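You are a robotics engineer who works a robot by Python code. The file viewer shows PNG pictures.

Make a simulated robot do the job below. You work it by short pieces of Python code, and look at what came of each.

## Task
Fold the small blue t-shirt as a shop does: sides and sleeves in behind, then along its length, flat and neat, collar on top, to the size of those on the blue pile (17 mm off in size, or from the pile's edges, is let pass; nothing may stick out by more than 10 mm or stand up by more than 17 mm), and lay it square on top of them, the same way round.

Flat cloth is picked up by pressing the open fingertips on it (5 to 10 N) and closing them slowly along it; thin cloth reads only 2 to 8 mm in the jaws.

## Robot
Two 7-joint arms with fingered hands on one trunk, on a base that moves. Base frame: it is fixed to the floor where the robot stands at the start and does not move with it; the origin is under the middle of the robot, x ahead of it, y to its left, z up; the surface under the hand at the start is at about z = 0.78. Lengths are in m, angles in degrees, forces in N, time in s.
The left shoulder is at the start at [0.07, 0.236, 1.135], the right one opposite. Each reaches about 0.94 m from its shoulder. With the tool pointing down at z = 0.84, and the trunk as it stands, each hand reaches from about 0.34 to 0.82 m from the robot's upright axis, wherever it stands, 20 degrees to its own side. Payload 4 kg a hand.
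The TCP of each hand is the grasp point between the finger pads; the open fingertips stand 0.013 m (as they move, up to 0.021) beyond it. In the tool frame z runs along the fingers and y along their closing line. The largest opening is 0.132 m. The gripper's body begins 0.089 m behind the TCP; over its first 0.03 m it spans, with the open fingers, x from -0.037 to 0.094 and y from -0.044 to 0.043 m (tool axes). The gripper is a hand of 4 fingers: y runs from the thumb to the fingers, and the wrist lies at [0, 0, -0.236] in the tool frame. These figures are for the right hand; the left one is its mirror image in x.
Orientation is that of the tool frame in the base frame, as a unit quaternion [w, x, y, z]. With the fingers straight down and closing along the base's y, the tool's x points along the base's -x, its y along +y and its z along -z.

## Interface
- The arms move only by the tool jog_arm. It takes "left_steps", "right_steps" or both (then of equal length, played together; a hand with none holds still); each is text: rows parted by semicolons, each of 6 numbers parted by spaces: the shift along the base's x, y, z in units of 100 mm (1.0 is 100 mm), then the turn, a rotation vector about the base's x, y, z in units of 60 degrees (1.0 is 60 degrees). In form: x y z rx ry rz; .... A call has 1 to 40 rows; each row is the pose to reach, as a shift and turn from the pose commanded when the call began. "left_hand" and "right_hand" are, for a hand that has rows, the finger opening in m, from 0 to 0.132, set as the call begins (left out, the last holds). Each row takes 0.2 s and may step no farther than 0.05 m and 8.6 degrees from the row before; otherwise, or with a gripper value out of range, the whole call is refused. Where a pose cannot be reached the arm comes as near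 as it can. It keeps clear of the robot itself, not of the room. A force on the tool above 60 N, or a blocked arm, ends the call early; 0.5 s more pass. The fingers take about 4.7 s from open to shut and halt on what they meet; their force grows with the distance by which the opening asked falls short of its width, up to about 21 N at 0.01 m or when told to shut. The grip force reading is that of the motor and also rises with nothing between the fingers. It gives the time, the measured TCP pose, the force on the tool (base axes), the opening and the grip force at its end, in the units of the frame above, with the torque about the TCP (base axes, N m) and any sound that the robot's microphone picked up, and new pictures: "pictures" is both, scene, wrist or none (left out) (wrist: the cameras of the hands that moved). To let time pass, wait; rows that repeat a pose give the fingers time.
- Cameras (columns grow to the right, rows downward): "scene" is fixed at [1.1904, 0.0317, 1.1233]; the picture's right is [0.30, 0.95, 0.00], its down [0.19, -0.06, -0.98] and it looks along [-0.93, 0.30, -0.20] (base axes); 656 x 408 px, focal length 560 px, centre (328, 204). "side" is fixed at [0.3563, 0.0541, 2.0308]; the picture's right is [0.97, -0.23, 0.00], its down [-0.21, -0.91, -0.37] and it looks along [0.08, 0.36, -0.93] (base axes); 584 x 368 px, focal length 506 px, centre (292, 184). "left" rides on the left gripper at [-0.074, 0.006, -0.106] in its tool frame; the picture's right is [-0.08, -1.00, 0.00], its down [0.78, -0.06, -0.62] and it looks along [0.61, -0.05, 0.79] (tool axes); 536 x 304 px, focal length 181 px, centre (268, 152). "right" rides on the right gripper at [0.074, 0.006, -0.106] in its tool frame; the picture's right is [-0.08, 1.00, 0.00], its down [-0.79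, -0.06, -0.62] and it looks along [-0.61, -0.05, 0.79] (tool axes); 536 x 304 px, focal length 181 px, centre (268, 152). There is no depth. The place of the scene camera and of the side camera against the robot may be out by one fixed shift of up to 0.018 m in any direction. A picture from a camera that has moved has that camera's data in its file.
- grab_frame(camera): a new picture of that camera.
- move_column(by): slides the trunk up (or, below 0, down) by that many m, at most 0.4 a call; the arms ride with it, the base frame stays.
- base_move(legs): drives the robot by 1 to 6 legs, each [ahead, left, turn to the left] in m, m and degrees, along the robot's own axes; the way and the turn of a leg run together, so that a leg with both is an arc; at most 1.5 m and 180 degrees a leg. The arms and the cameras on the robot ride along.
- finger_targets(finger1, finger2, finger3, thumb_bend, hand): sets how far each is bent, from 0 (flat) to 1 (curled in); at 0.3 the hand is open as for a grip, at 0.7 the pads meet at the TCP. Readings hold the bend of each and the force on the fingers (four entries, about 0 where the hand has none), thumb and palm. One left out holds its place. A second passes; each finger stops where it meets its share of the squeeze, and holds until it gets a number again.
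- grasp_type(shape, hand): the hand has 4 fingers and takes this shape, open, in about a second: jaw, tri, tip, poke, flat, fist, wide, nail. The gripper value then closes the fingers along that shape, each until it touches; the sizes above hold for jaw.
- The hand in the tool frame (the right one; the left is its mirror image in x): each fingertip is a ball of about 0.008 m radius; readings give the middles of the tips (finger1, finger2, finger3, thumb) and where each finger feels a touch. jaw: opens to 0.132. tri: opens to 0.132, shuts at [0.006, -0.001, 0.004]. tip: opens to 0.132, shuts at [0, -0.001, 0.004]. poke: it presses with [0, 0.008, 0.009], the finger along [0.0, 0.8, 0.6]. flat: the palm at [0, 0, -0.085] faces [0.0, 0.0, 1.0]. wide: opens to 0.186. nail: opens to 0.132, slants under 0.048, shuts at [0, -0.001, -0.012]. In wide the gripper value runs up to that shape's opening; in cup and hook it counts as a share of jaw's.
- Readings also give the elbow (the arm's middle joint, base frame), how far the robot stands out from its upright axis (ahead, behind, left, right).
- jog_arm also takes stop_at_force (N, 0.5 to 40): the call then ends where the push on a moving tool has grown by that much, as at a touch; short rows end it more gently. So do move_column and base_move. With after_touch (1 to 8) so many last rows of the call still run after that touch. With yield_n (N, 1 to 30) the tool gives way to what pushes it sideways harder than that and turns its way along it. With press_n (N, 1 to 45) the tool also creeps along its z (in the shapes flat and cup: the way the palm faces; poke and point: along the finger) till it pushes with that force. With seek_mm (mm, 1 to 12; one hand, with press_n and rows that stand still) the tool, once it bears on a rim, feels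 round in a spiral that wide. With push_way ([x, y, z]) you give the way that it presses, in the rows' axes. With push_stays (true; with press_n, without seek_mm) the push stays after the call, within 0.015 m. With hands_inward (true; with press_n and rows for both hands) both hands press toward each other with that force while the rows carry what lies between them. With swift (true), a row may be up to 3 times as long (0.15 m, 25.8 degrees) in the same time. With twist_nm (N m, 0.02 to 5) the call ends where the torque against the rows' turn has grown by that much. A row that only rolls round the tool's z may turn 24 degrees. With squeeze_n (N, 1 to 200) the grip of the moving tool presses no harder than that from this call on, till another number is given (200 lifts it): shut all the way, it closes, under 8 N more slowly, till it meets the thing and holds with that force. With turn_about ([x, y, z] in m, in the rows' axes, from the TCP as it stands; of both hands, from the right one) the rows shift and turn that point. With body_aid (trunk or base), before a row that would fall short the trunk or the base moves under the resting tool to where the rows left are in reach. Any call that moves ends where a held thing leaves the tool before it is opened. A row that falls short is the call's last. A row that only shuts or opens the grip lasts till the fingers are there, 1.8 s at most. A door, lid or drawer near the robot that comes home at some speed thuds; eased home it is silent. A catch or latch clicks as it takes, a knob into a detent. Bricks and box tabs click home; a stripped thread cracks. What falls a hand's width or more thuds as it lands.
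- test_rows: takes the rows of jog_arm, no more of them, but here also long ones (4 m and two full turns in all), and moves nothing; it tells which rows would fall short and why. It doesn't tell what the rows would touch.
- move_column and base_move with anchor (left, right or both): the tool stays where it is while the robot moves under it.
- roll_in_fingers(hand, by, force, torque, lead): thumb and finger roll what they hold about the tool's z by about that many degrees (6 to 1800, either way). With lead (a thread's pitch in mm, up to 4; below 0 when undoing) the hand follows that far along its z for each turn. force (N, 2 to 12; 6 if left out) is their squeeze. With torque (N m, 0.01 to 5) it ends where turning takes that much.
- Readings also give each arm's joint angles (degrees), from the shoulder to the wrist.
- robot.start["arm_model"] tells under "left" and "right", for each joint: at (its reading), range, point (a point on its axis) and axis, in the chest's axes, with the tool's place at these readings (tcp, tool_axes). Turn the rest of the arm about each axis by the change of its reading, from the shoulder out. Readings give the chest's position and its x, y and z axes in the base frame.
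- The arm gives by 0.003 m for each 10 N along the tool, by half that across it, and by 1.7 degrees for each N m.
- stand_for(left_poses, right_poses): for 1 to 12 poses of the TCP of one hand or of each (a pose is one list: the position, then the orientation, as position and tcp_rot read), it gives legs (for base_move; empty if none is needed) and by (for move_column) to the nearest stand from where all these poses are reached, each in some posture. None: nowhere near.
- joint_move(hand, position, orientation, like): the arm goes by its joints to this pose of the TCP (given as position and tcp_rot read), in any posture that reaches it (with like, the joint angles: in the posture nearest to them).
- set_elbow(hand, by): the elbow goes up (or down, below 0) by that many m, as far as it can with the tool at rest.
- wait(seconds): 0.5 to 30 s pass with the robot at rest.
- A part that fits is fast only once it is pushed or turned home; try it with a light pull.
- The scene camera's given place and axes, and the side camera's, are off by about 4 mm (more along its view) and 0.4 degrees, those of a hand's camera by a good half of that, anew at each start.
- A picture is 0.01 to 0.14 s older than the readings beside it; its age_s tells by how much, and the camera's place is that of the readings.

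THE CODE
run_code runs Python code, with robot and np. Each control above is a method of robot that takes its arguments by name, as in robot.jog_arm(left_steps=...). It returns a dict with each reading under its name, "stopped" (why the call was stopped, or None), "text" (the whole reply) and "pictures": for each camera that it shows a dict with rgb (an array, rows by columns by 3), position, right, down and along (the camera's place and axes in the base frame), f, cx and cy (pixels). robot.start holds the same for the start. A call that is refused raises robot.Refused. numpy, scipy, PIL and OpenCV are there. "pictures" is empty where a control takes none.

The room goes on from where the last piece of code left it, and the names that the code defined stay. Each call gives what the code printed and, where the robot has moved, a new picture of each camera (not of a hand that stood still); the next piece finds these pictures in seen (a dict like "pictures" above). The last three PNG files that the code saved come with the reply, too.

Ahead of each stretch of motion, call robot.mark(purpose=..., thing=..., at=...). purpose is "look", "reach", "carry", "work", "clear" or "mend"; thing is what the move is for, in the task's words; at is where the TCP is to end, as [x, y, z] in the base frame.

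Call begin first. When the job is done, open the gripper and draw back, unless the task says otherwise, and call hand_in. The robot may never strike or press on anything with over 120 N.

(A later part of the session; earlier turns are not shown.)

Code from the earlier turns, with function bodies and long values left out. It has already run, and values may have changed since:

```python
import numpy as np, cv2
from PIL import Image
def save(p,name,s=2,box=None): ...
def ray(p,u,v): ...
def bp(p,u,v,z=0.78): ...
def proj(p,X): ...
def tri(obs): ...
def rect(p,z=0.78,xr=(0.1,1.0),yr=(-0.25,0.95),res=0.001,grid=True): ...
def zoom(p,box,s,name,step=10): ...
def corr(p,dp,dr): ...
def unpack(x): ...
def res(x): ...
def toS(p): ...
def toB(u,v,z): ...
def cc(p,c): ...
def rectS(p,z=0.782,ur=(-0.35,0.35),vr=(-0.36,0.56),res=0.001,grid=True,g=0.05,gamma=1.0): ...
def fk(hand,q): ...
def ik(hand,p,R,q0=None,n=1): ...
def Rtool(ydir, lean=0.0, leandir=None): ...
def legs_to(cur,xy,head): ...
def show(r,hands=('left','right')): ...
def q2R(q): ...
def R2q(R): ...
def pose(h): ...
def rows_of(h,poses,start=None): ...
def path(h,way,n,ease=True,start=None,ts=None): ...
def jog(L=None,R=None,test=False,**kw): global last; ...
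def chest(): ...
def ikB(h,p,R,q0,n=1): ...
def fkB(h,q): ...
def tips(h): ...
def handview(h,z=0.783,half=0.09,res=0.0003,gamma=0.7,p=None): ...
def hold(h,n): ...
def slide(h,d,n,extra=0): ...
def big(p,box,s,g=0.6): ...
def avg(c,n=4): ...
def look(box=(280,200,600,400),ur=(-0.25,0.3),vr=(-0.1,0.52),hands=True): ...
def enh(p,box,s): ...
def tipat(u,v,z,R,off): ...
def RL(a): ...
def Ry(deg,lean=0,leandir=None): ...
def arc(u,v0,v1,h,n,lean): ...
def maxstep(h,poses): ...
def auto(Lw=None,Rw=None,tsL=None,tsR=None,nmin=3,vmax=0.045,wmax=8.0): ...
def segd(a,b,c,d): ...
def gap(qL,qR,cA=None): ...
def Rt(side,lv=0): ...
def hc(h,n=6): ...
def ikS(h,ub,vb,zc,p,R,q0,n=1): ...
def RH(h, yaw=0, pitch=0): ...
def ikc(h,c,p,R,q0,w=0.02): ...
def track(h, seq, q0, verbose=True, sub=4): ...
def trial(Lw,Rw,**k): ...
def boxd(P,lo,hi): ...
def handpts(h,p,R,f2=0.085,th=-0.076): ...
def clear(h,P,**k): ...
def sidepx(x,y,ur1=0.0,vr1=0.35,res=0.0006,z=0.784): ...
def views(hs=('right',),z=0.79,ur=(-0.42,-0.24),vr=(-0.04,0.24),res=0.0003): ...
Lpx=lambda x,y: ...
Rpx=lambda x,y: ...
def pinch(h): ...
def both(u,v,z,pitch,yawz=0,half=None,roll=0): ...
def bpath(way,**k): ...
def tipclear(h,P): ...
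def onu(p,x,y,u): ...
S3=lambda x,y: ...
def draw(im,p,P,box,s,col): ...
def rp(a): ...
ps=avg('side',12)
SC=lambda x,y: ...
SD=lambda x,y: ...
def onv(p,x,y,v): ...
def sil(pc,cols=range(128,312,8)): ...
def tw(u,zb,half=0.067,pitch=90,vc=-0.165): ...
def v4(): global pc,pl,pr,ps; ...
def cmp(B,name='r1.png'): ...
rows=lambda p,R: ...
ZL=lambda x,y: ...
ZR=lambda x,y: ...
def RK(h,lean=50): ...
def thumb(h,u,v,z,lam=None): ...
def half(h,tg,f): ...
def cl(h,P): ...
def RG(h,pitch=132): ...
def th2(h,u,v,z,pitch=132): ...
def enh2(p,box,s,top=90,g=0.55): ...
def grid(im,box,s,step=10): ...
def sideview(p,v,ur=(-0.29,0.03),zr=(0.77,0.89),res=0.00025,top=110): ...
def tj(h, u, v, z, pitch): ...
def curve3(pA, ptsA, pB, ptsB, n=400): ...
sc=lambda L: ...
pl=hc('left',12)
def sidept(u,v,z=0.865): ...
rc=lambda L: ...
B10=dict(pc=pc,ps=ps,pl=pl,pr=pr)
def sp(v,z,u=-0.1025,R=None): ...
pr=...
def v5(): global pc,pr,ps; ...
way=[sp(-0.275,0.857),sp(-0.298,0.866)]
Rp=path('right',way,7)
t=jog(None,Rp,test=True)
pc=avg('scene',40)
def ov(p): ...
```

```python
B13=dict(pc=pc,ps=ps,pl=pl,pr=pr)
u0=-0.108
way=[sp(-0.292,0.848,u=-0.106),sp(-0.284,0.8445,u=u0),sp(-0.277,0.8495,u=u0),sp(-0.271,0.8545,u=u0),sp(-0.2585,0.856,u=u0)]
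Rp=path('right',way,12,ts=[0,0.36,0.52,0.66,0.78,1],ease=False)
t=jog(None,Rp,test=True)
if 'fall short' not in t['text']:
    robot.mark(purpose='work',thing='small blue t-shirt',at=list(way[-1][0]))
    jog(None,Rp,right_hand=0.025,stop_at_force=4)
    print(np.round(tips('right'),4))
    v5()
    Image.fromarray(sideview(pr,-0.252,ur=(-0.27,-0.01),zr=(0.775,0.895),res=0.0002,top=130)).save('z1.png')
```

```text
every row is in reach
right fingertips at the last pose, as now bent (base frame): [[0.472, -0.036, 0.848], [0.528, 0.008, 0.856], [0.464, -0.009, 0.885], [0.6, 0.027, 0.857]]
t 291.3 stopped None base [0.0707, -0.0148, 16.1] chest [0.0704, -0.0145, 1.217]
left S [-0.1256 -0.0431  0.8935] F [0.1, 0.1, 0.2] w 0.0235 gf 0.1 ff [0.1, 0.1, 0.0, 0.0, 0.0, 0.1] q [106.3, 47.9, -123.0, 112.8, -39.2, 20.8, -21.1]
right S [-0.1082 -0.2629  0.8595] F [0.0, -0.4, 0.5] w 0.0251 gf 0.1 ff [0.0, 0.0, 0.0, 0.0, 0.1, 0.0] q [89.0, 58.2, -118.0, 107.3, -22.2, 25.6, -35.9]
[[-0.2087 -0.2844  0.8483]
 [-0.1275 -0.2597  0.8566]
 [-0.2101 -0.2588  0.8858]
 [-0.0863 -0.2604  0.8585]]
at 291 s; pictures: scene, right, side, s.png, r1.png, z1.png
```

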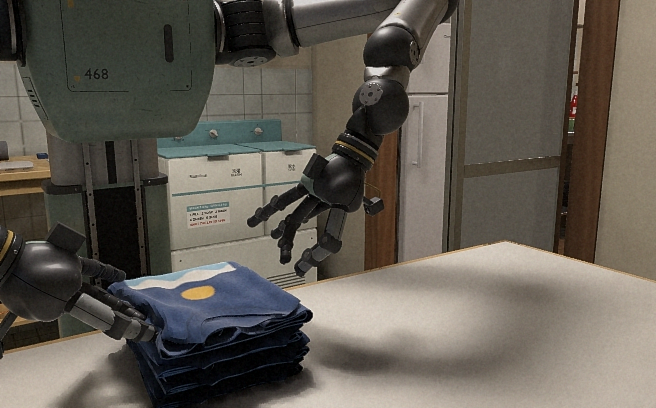

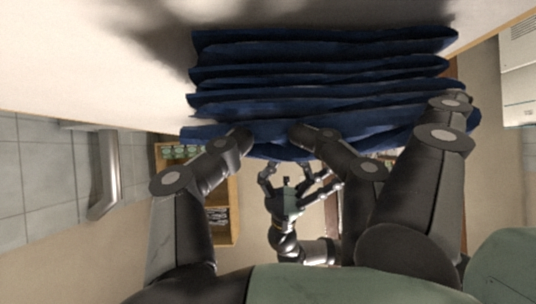

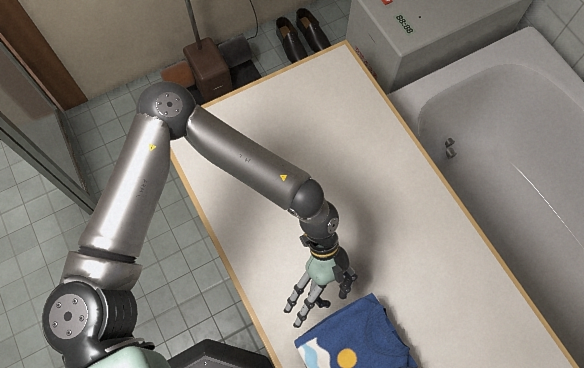

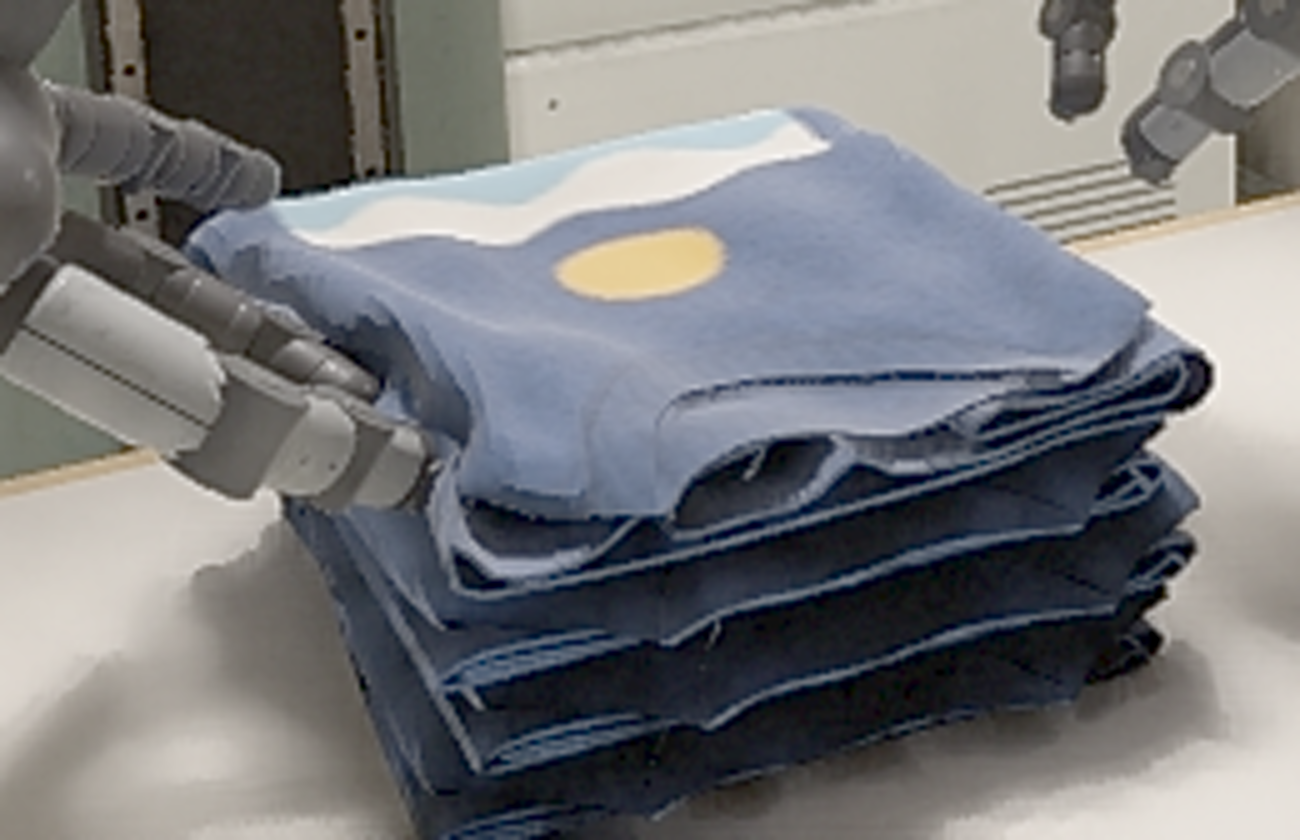

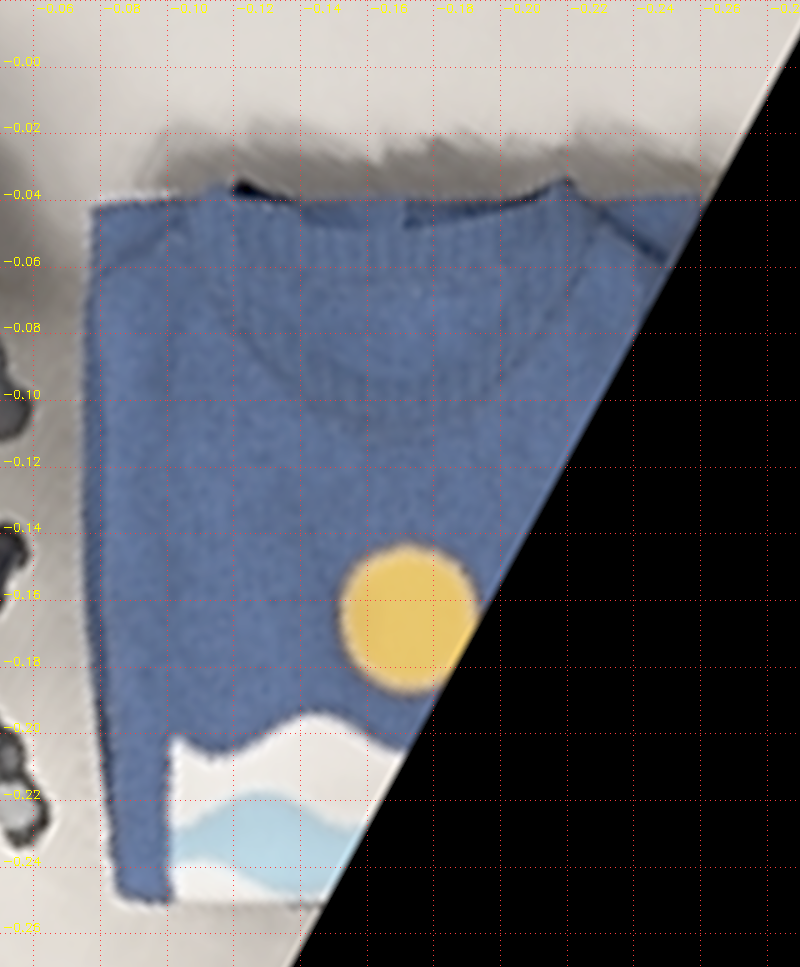

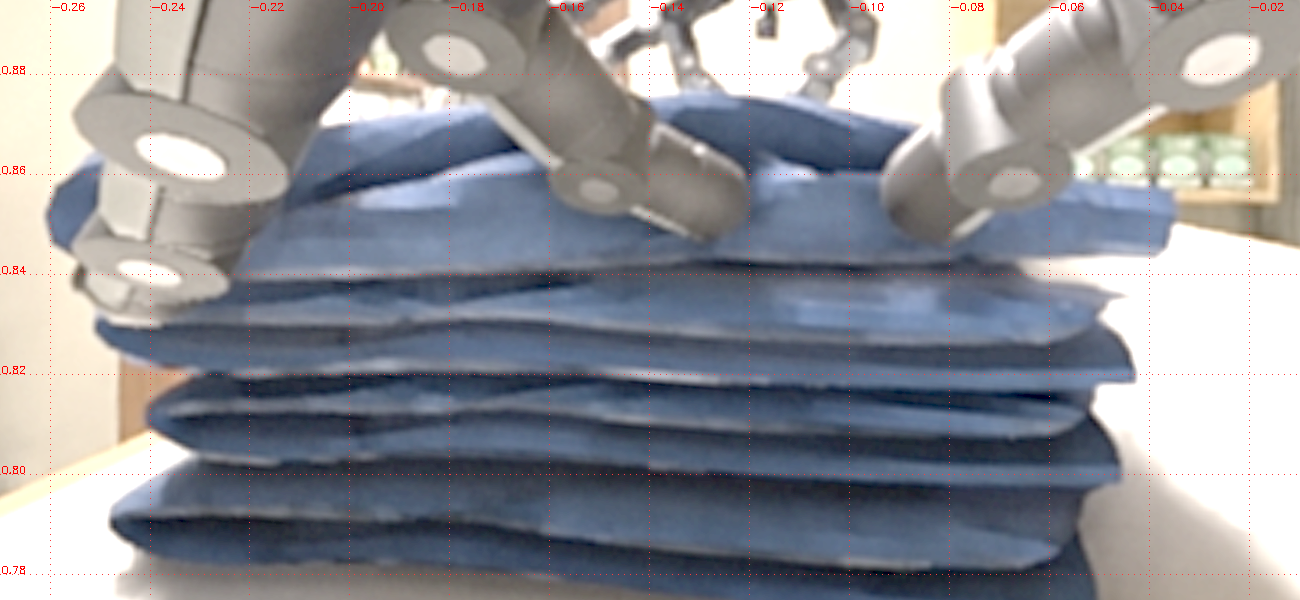

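```python
way=[sp(-0.275,0.8575,u=u0),sp(-0.300,0.872,u=u0-0.003),sp(-0.305,0.892,u=u0-0.02,R=RH('right',46,91))]
Rp=path('right',way,8,ts=[0,0.3,0.65,1])
t=jog(None,Rp,test=True)
if 'fall short' not in t['text']:
    robot.mark(purpose='clear',thing='small blue t-shirt',at=list(way[-1][0]))
    jog(None,Rp)
    print(np.round(tips('right'),4))
    v5(); pc=avg('scene',40)
    Image.fromarray(np.hstack([ov(B13['pc']),ov(pc)])).save('r1.png')
    Image.fromarray(sideview(pr,-0.262,ur=(-0.27,-0.01),zr=(0.775,0.895),res=0.0002,top=130)).save('z1.png')
```

```text
every row is in reach
right fingertips at the last pose, as now bent (base frame): [[0.466, -0.085, 0.887], [0.537, -0.037, 0.892], [0.457, -0.055, 0.921], [0.578, -0.027, 0.892]]
t 293.4 stopped None base [0.0707, -0.0147, 16.1] chest [0.0703, -0.0145, 1.217]
left S [-0.1254 -0.0429  0.8934] F [0.1, 0.1, 0.1] w 0.0235 gf 0.1 ff [0.1, 0.1, 0.0, 0.1, 0.1, 0.0] q [106.3, 47.9, -123.0, 112.8, -39.2, 20.8, -21.1]
right S [-0.1282 -0.3084  0.8947] F [0.4, 0.2, -0.3] w 0.0251 gf 0.0 ff [0.0, 0.0, 0.0, 0.0, 0.0, 0.0] q [99.2, 65.0, -119.9, 113.8, -33.4, 25.6, -35.9]
[[-0.2287 -0.3318  0.887 ]
 [-0.1476 -0.3057  0.8917]
 [-0.2299 -0.3024  0.9215]
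 [-0.1064 -0.3058  0.8932]]
at 293 s; pictures: scene, right, side, s.png, r1.png, z1.png
```

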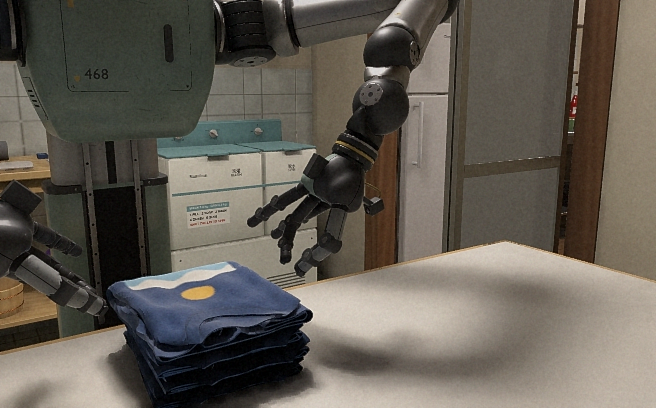

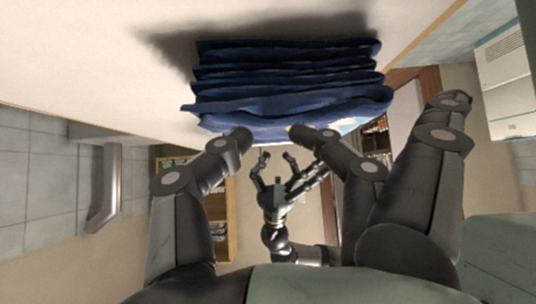

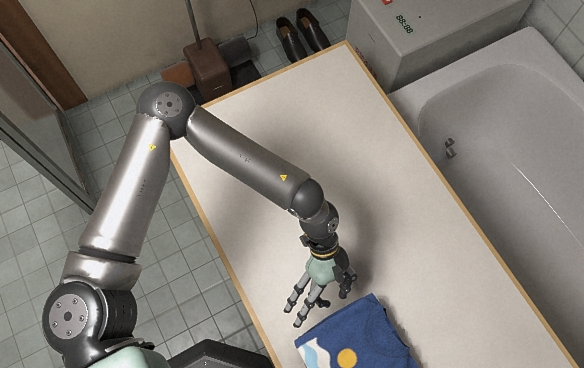

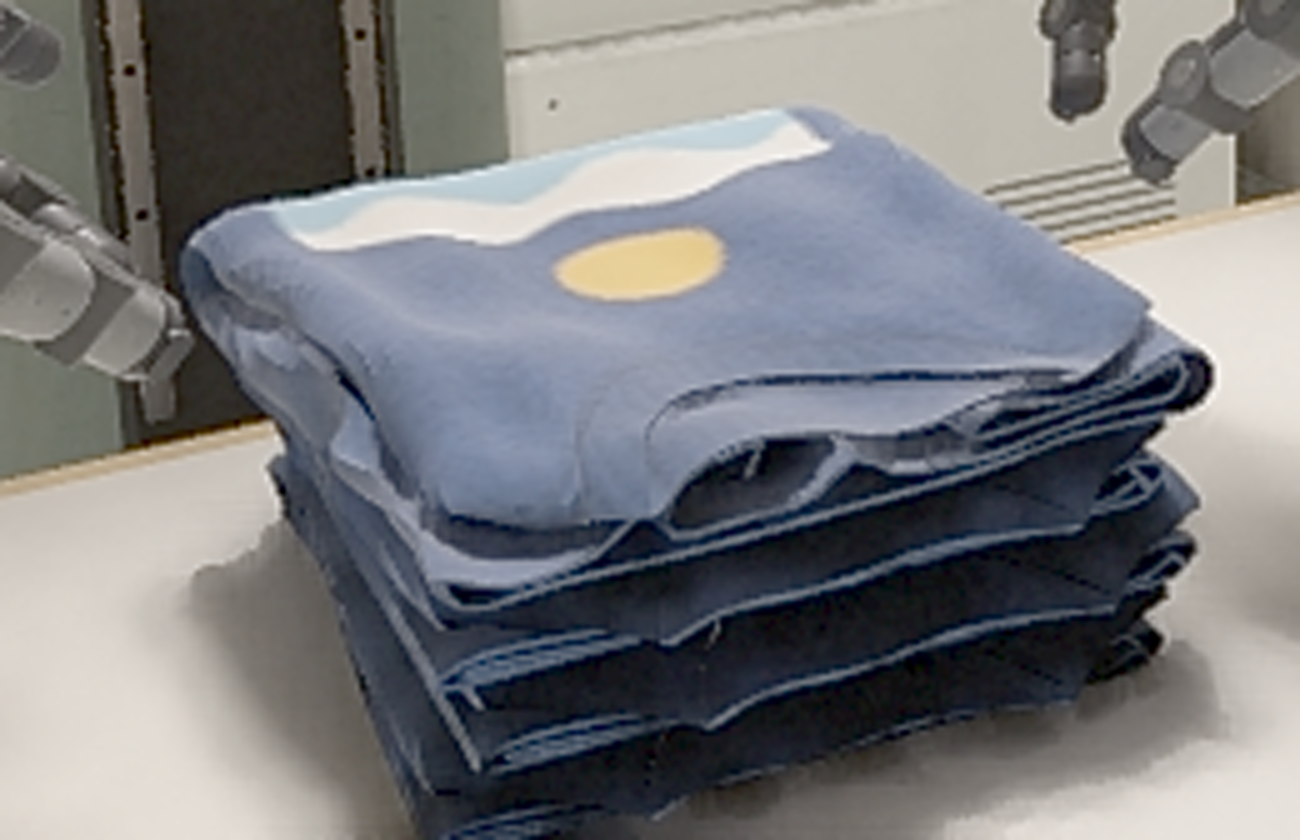

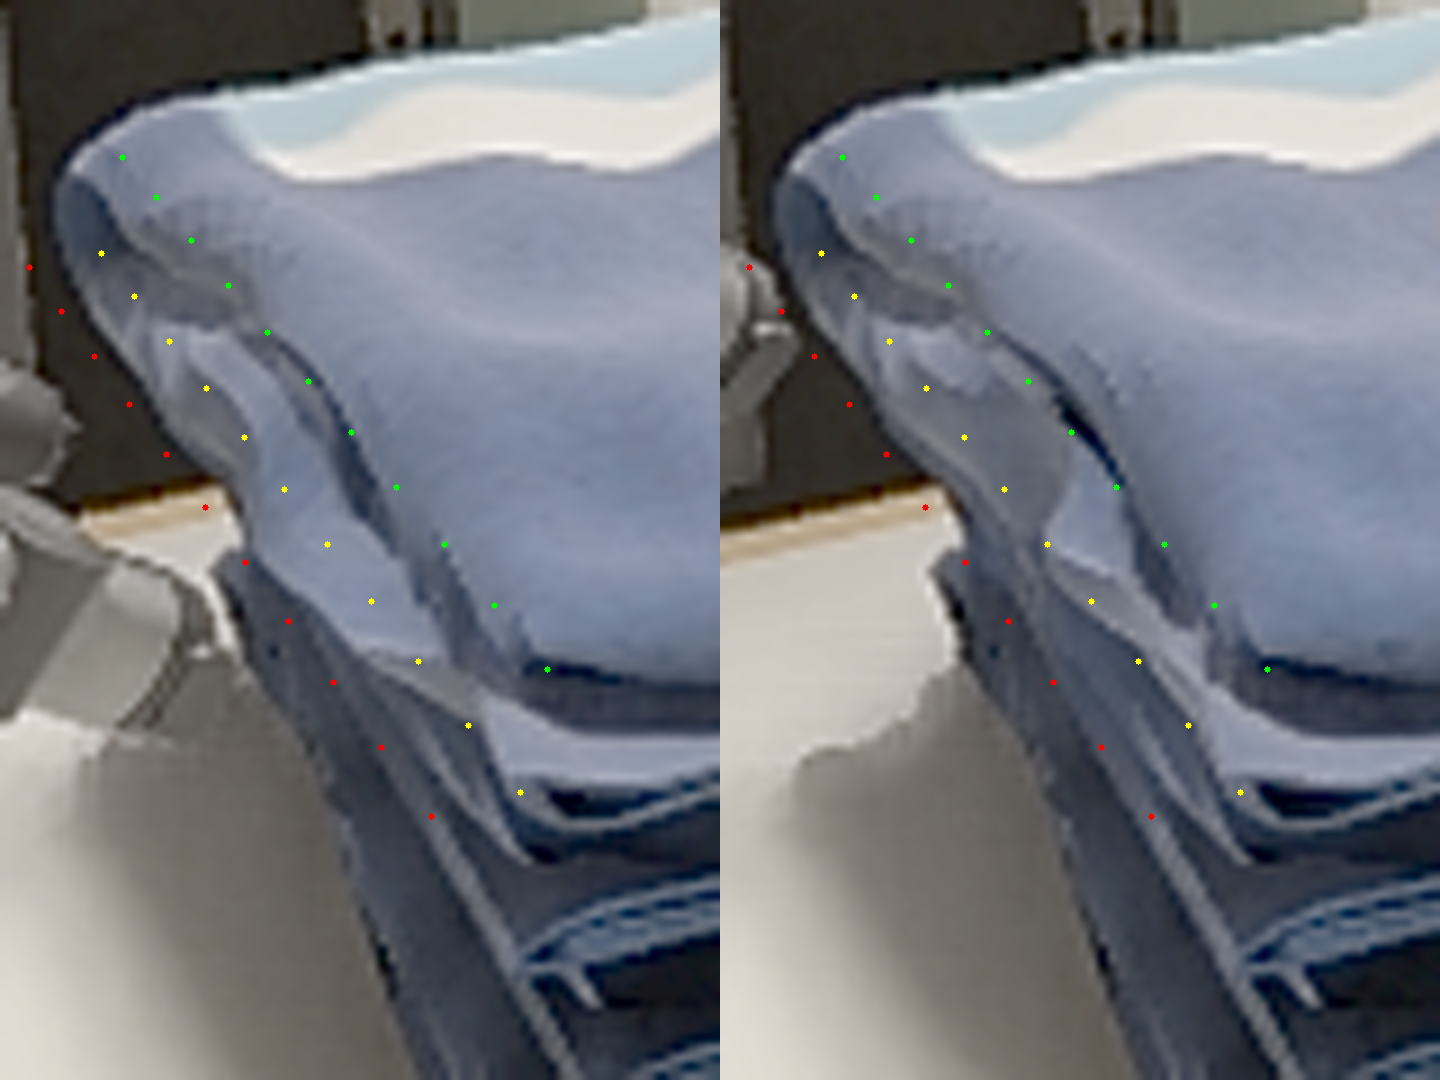

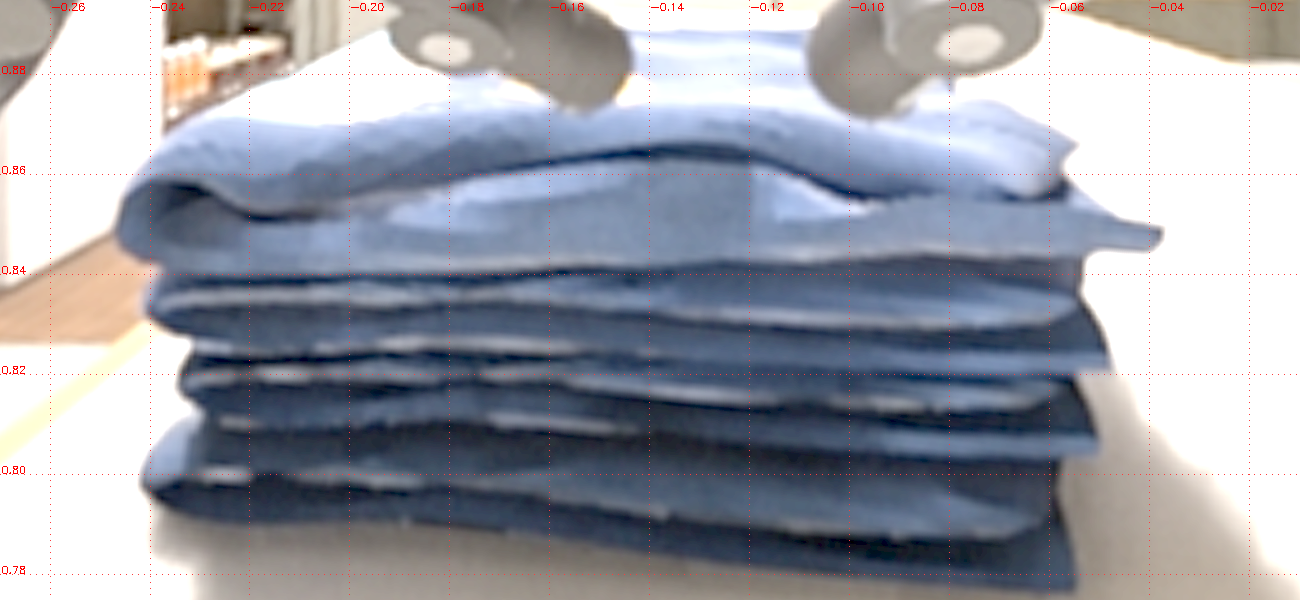

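```python
pl=hc('left',12); pr=hc('right',12)
print(toS(np.array(pl['position'])),toS(np.array(pr['position'])))
Image.fromarray(np.vstack([sideview(pl,-0.245,ur=(-0.29,0.0),zr=(0.775,0.9),res=0.00022,top=200),sideview(pr,-0.095,ur=(-0.29,0.0),zr=(0.775,0.9),res=0.00022,top=200)])).save('z1.png')
Image.fromarray(np.vstack([big(pl,(120,30,400,190),5,0.55),big(pr,(150,20,430,170),5,0.55)])).save('z2.png')
```

```text
[-0.1262222  0.0754152  0.9447   ] [-0.13152101 -0.43530502  0.9144    ]
at 293 s; pictures: z1.png, z2.png
```

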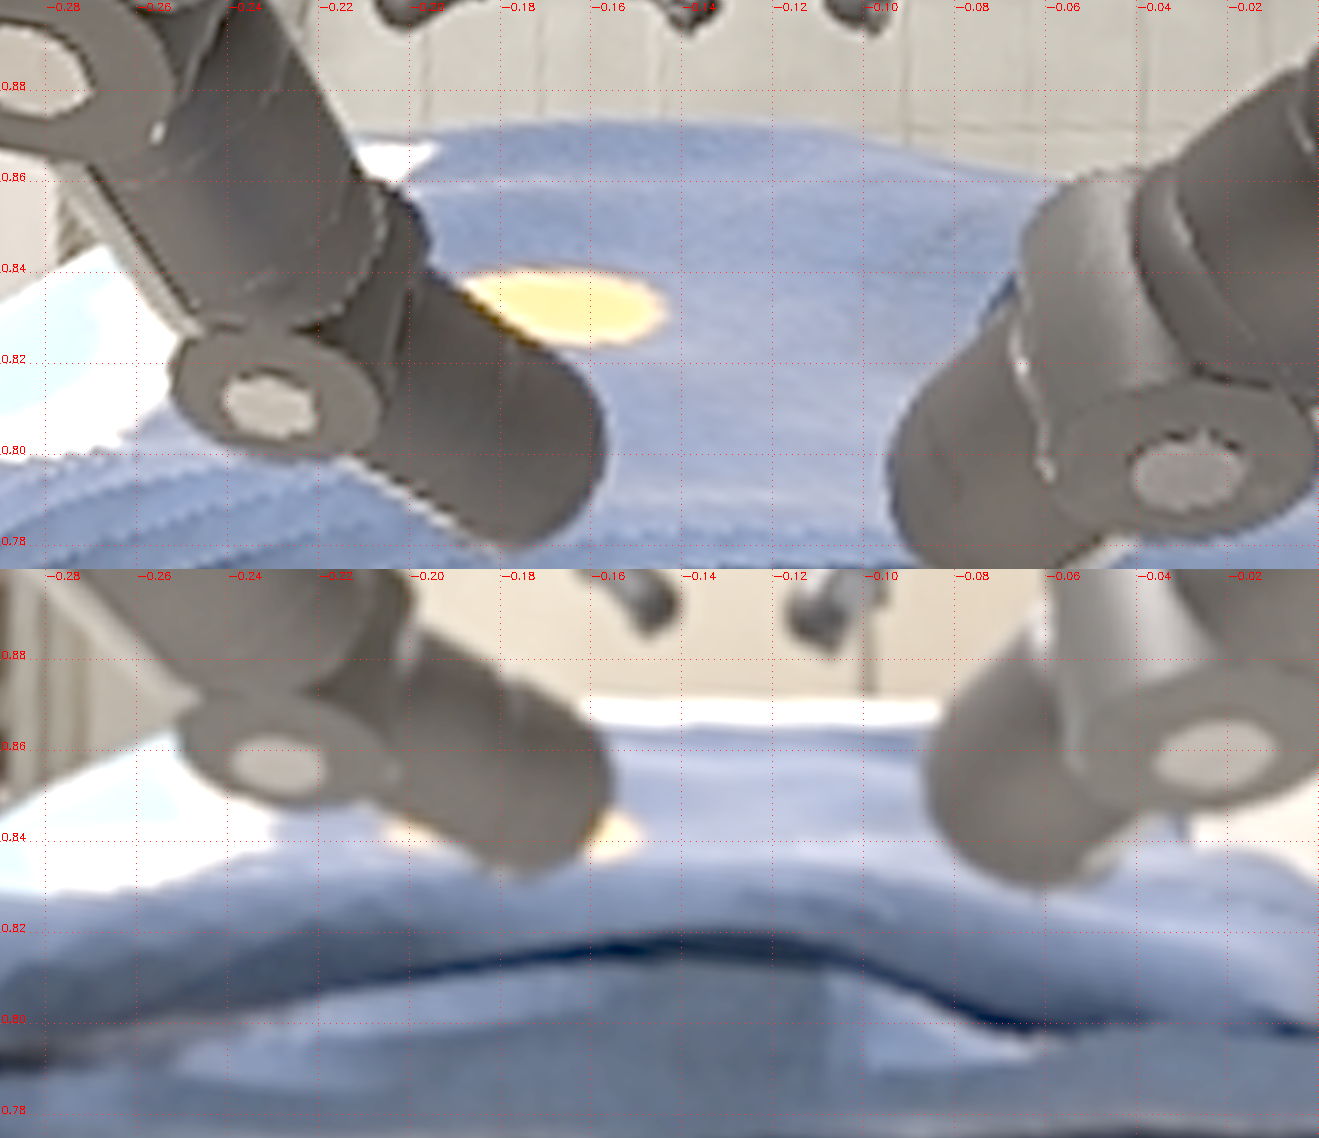

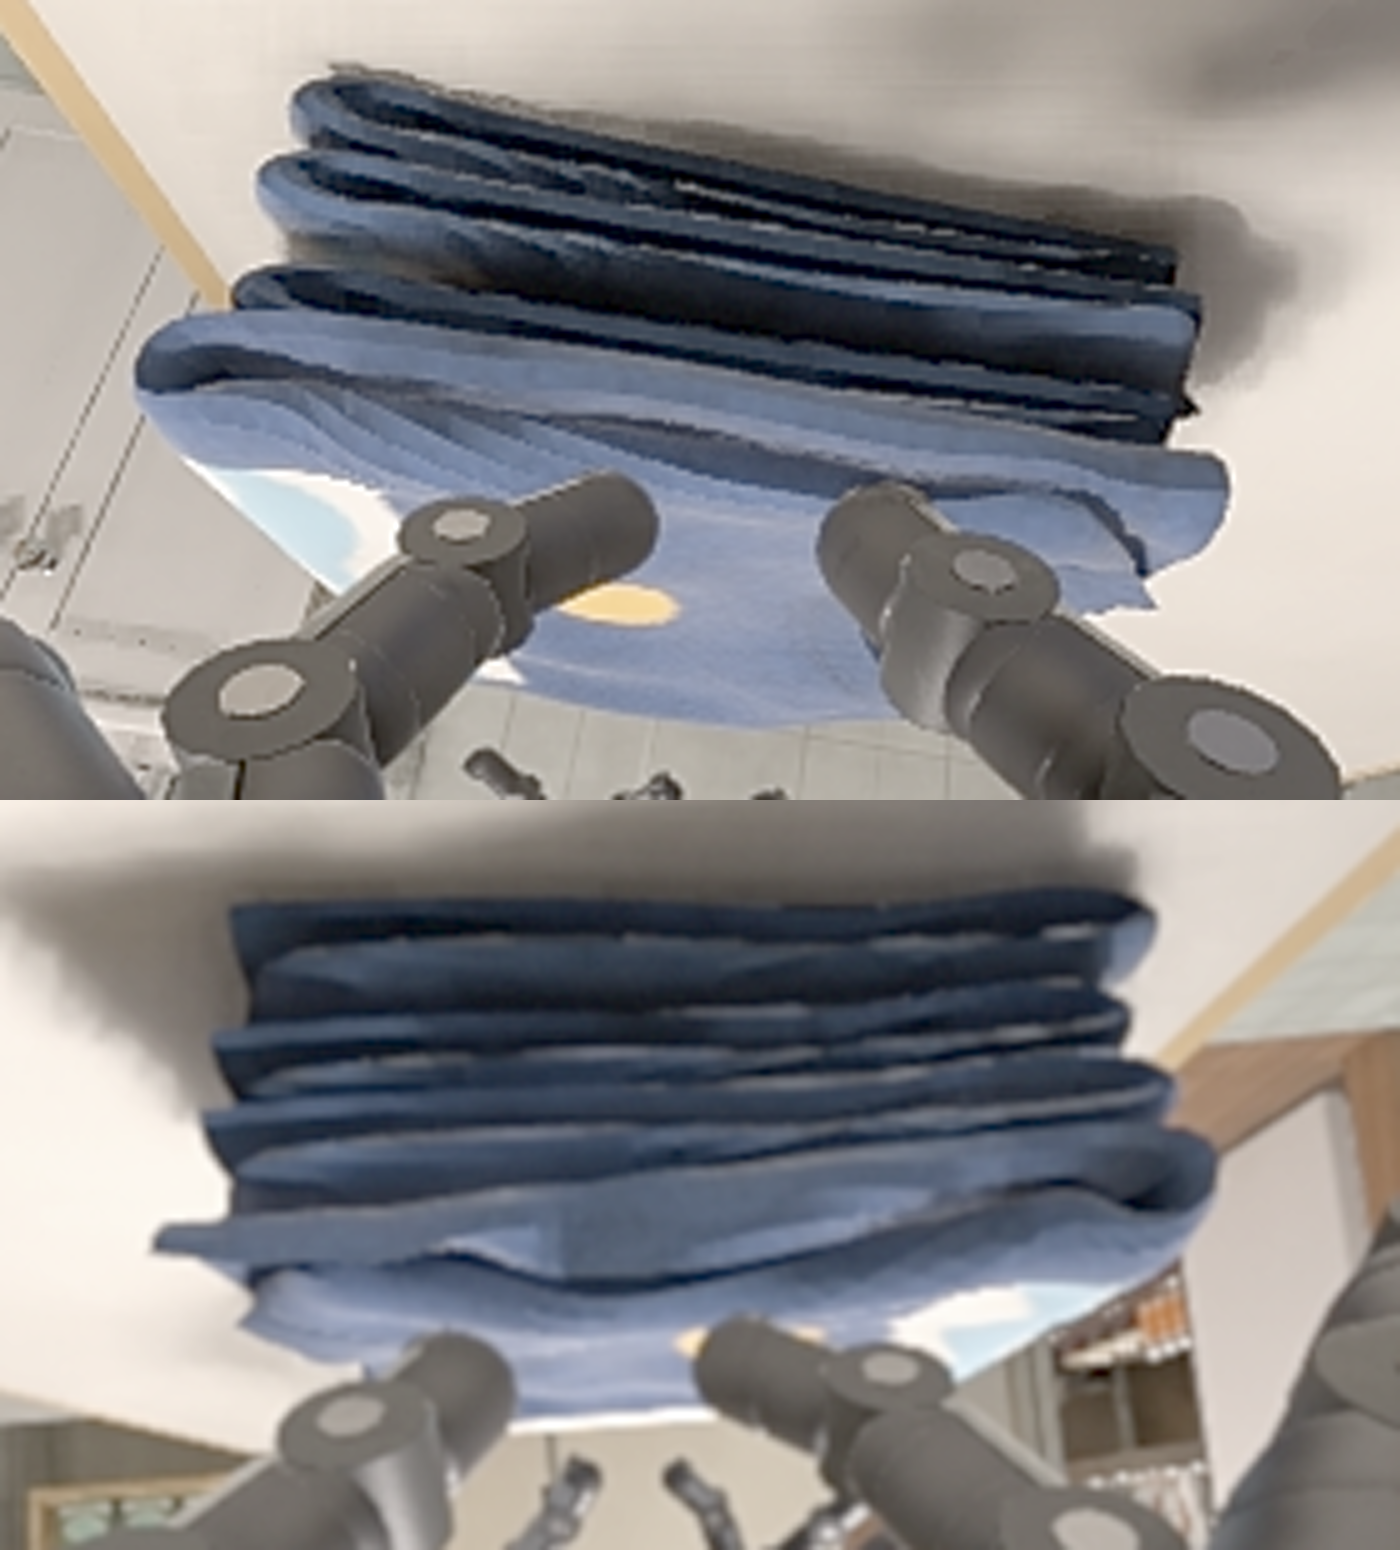

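```python
eL=(toB(-0.14,0.04,1.0),RH('left',32,95)); eR=(toB(-0.14,-0.37,1.0),RH('right',32,95))
Lp=path('left',[eL],13); Rp=path('right',[eR],13)
t=jog(Lp,Rp,test=True)
if 'fall short' not in t['text']:
    robot.mark(purpose='clear',thing='small blue t-shirt',at=list(eL[0]))
    jog(Lp,Rp,left_hand=0.1,right_hand=0.1)
    v4()
```

```text
every row is in reach
left fingertips at the last pose, as now bent (base frame): [[0.346, 0.294, 1.007], [0.434, 0.289, 0.998], [0.359, 0.257, 1.031], [0.472, 0.301, 0.996]]
right fingertips at the last pose, as now bent (base frame): [[0.472, -0.148, 1.005], [0.542, -0.1, 0.998], [0.463, -0.111, 1.031], [0.583, -0.09, 0.996]]
t 297.1 stopped None base [0.0707, -0.0148, 16.1] chest [0.0701, -0.0144, 1.2169]
left S [-0.1409  0.0397  1.0002] F [0.0, 0.0, 0.3] w 0.0975 gf 0.0 ff [0.0, 0.0, 0.1, 0.0, 0.0, 0.0] q [122.9, 61.5, -122.3, 116.9, -54.3, 34.0, -26.1]
right S [-0.1399 -0.37    1.0004] F [0.5, 0.3, 0.2] w 0.0994 gf 0.1 ff [0.0, 0.0, 0.0, 0.0, 0.0, 0.0] q [120.0, 66.1, -116.8, 116.4, -61.2, 33.6, -30.5]
at 297 s; pictures: scene, right, left, side, s.png, r1.png, z1.png
```

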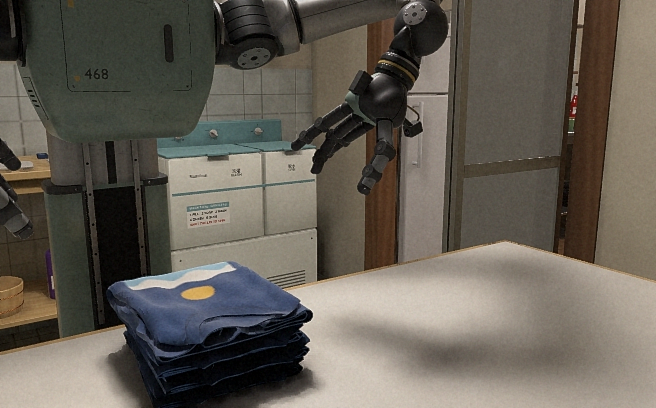

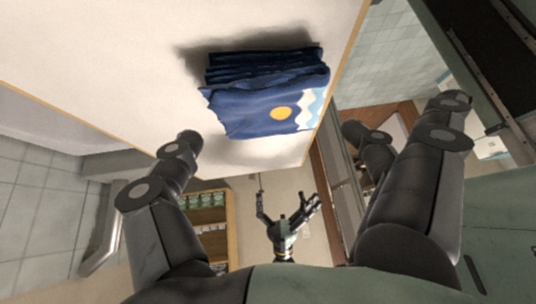

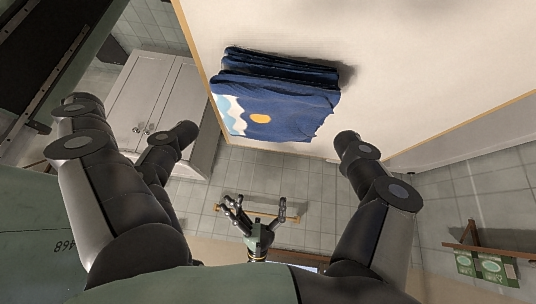

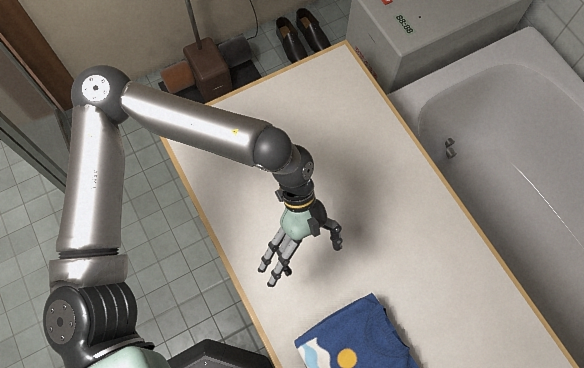

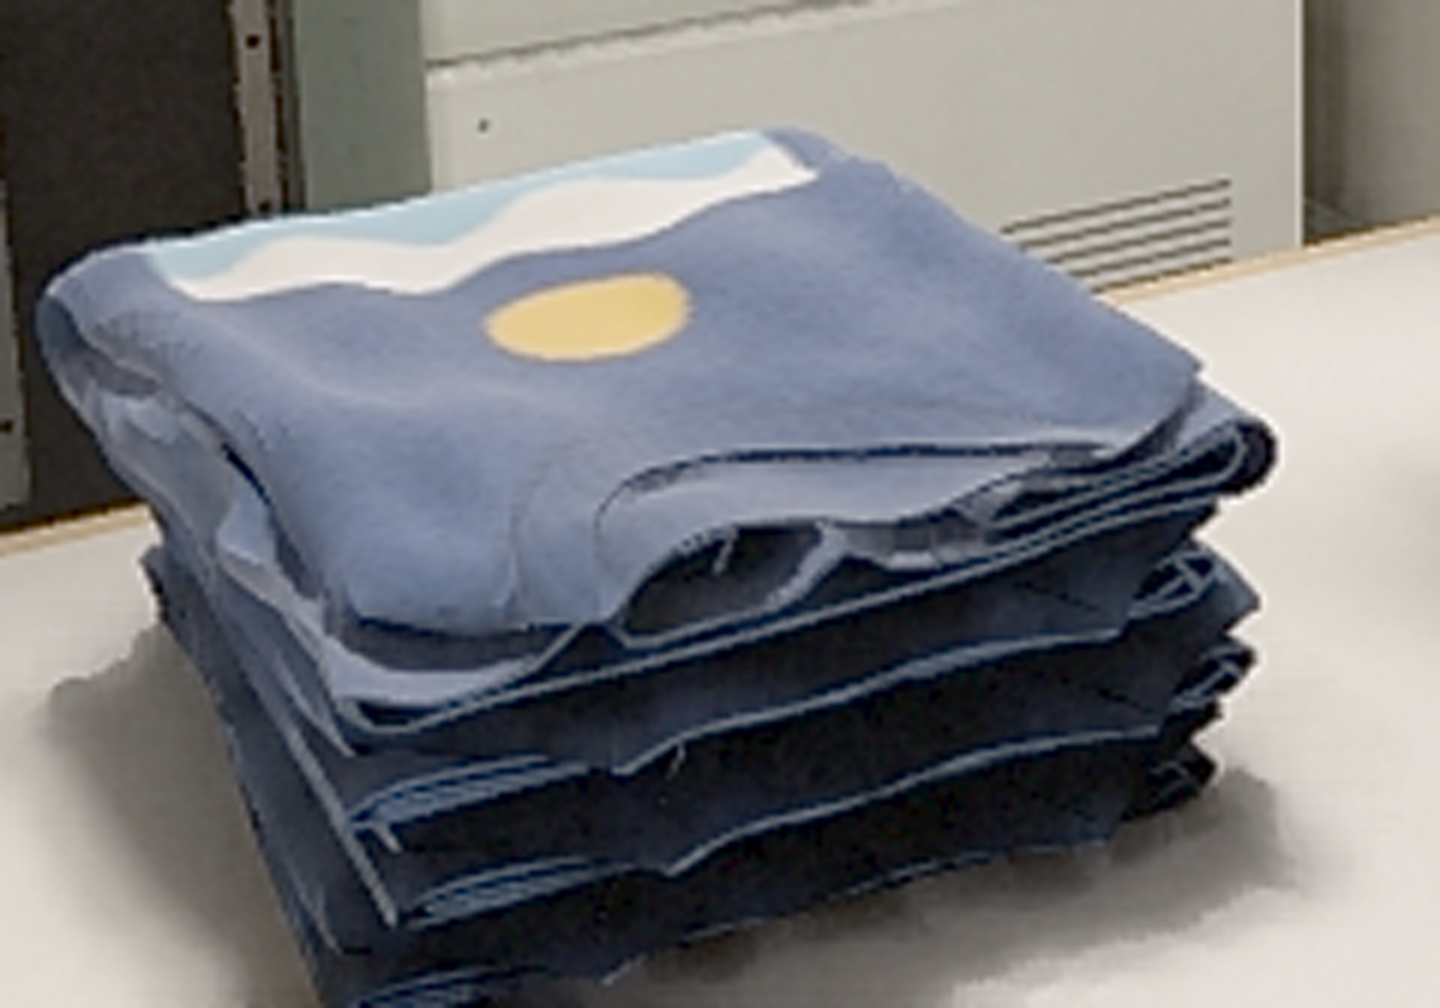

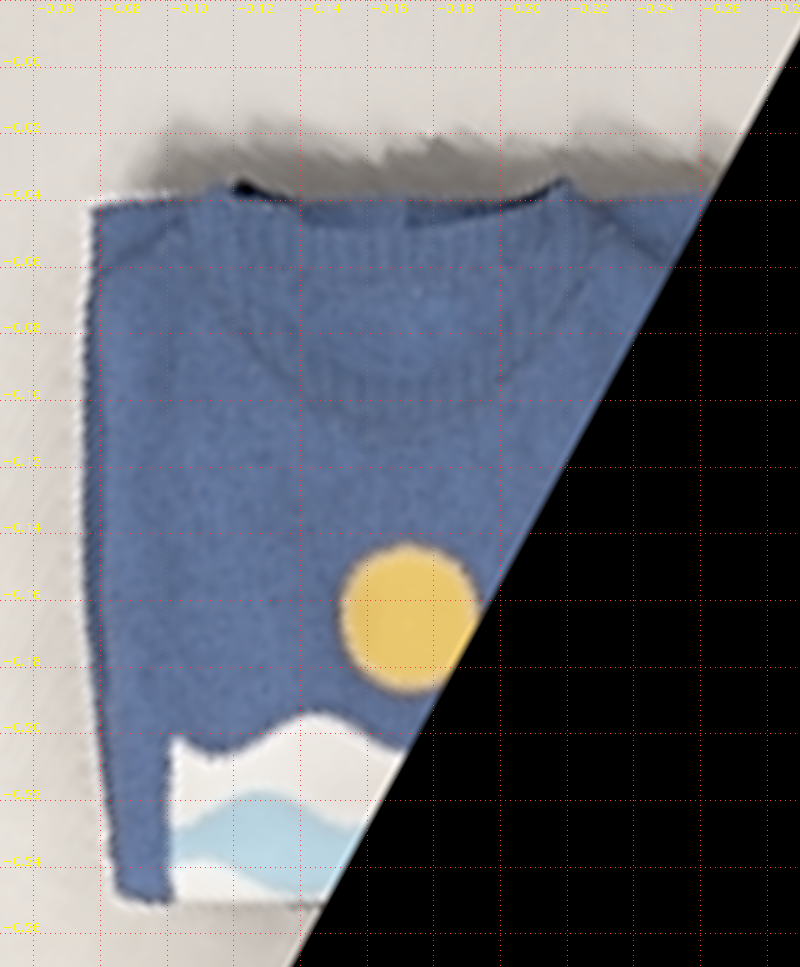

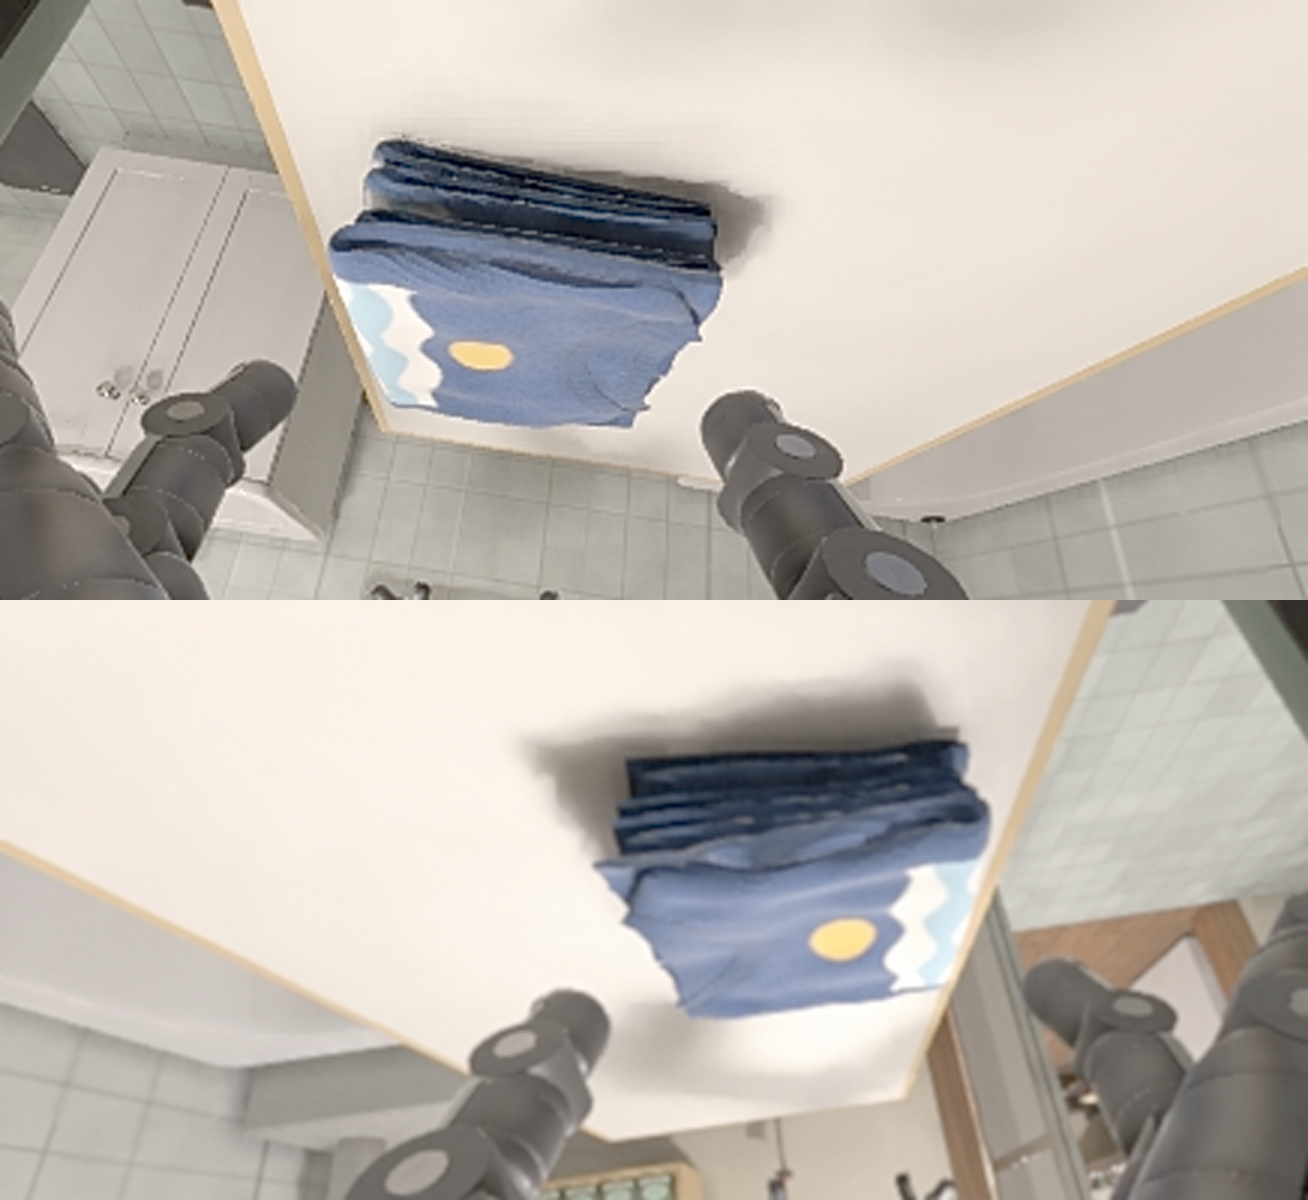

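Request:
hand_in()

```text
Handed in.
```

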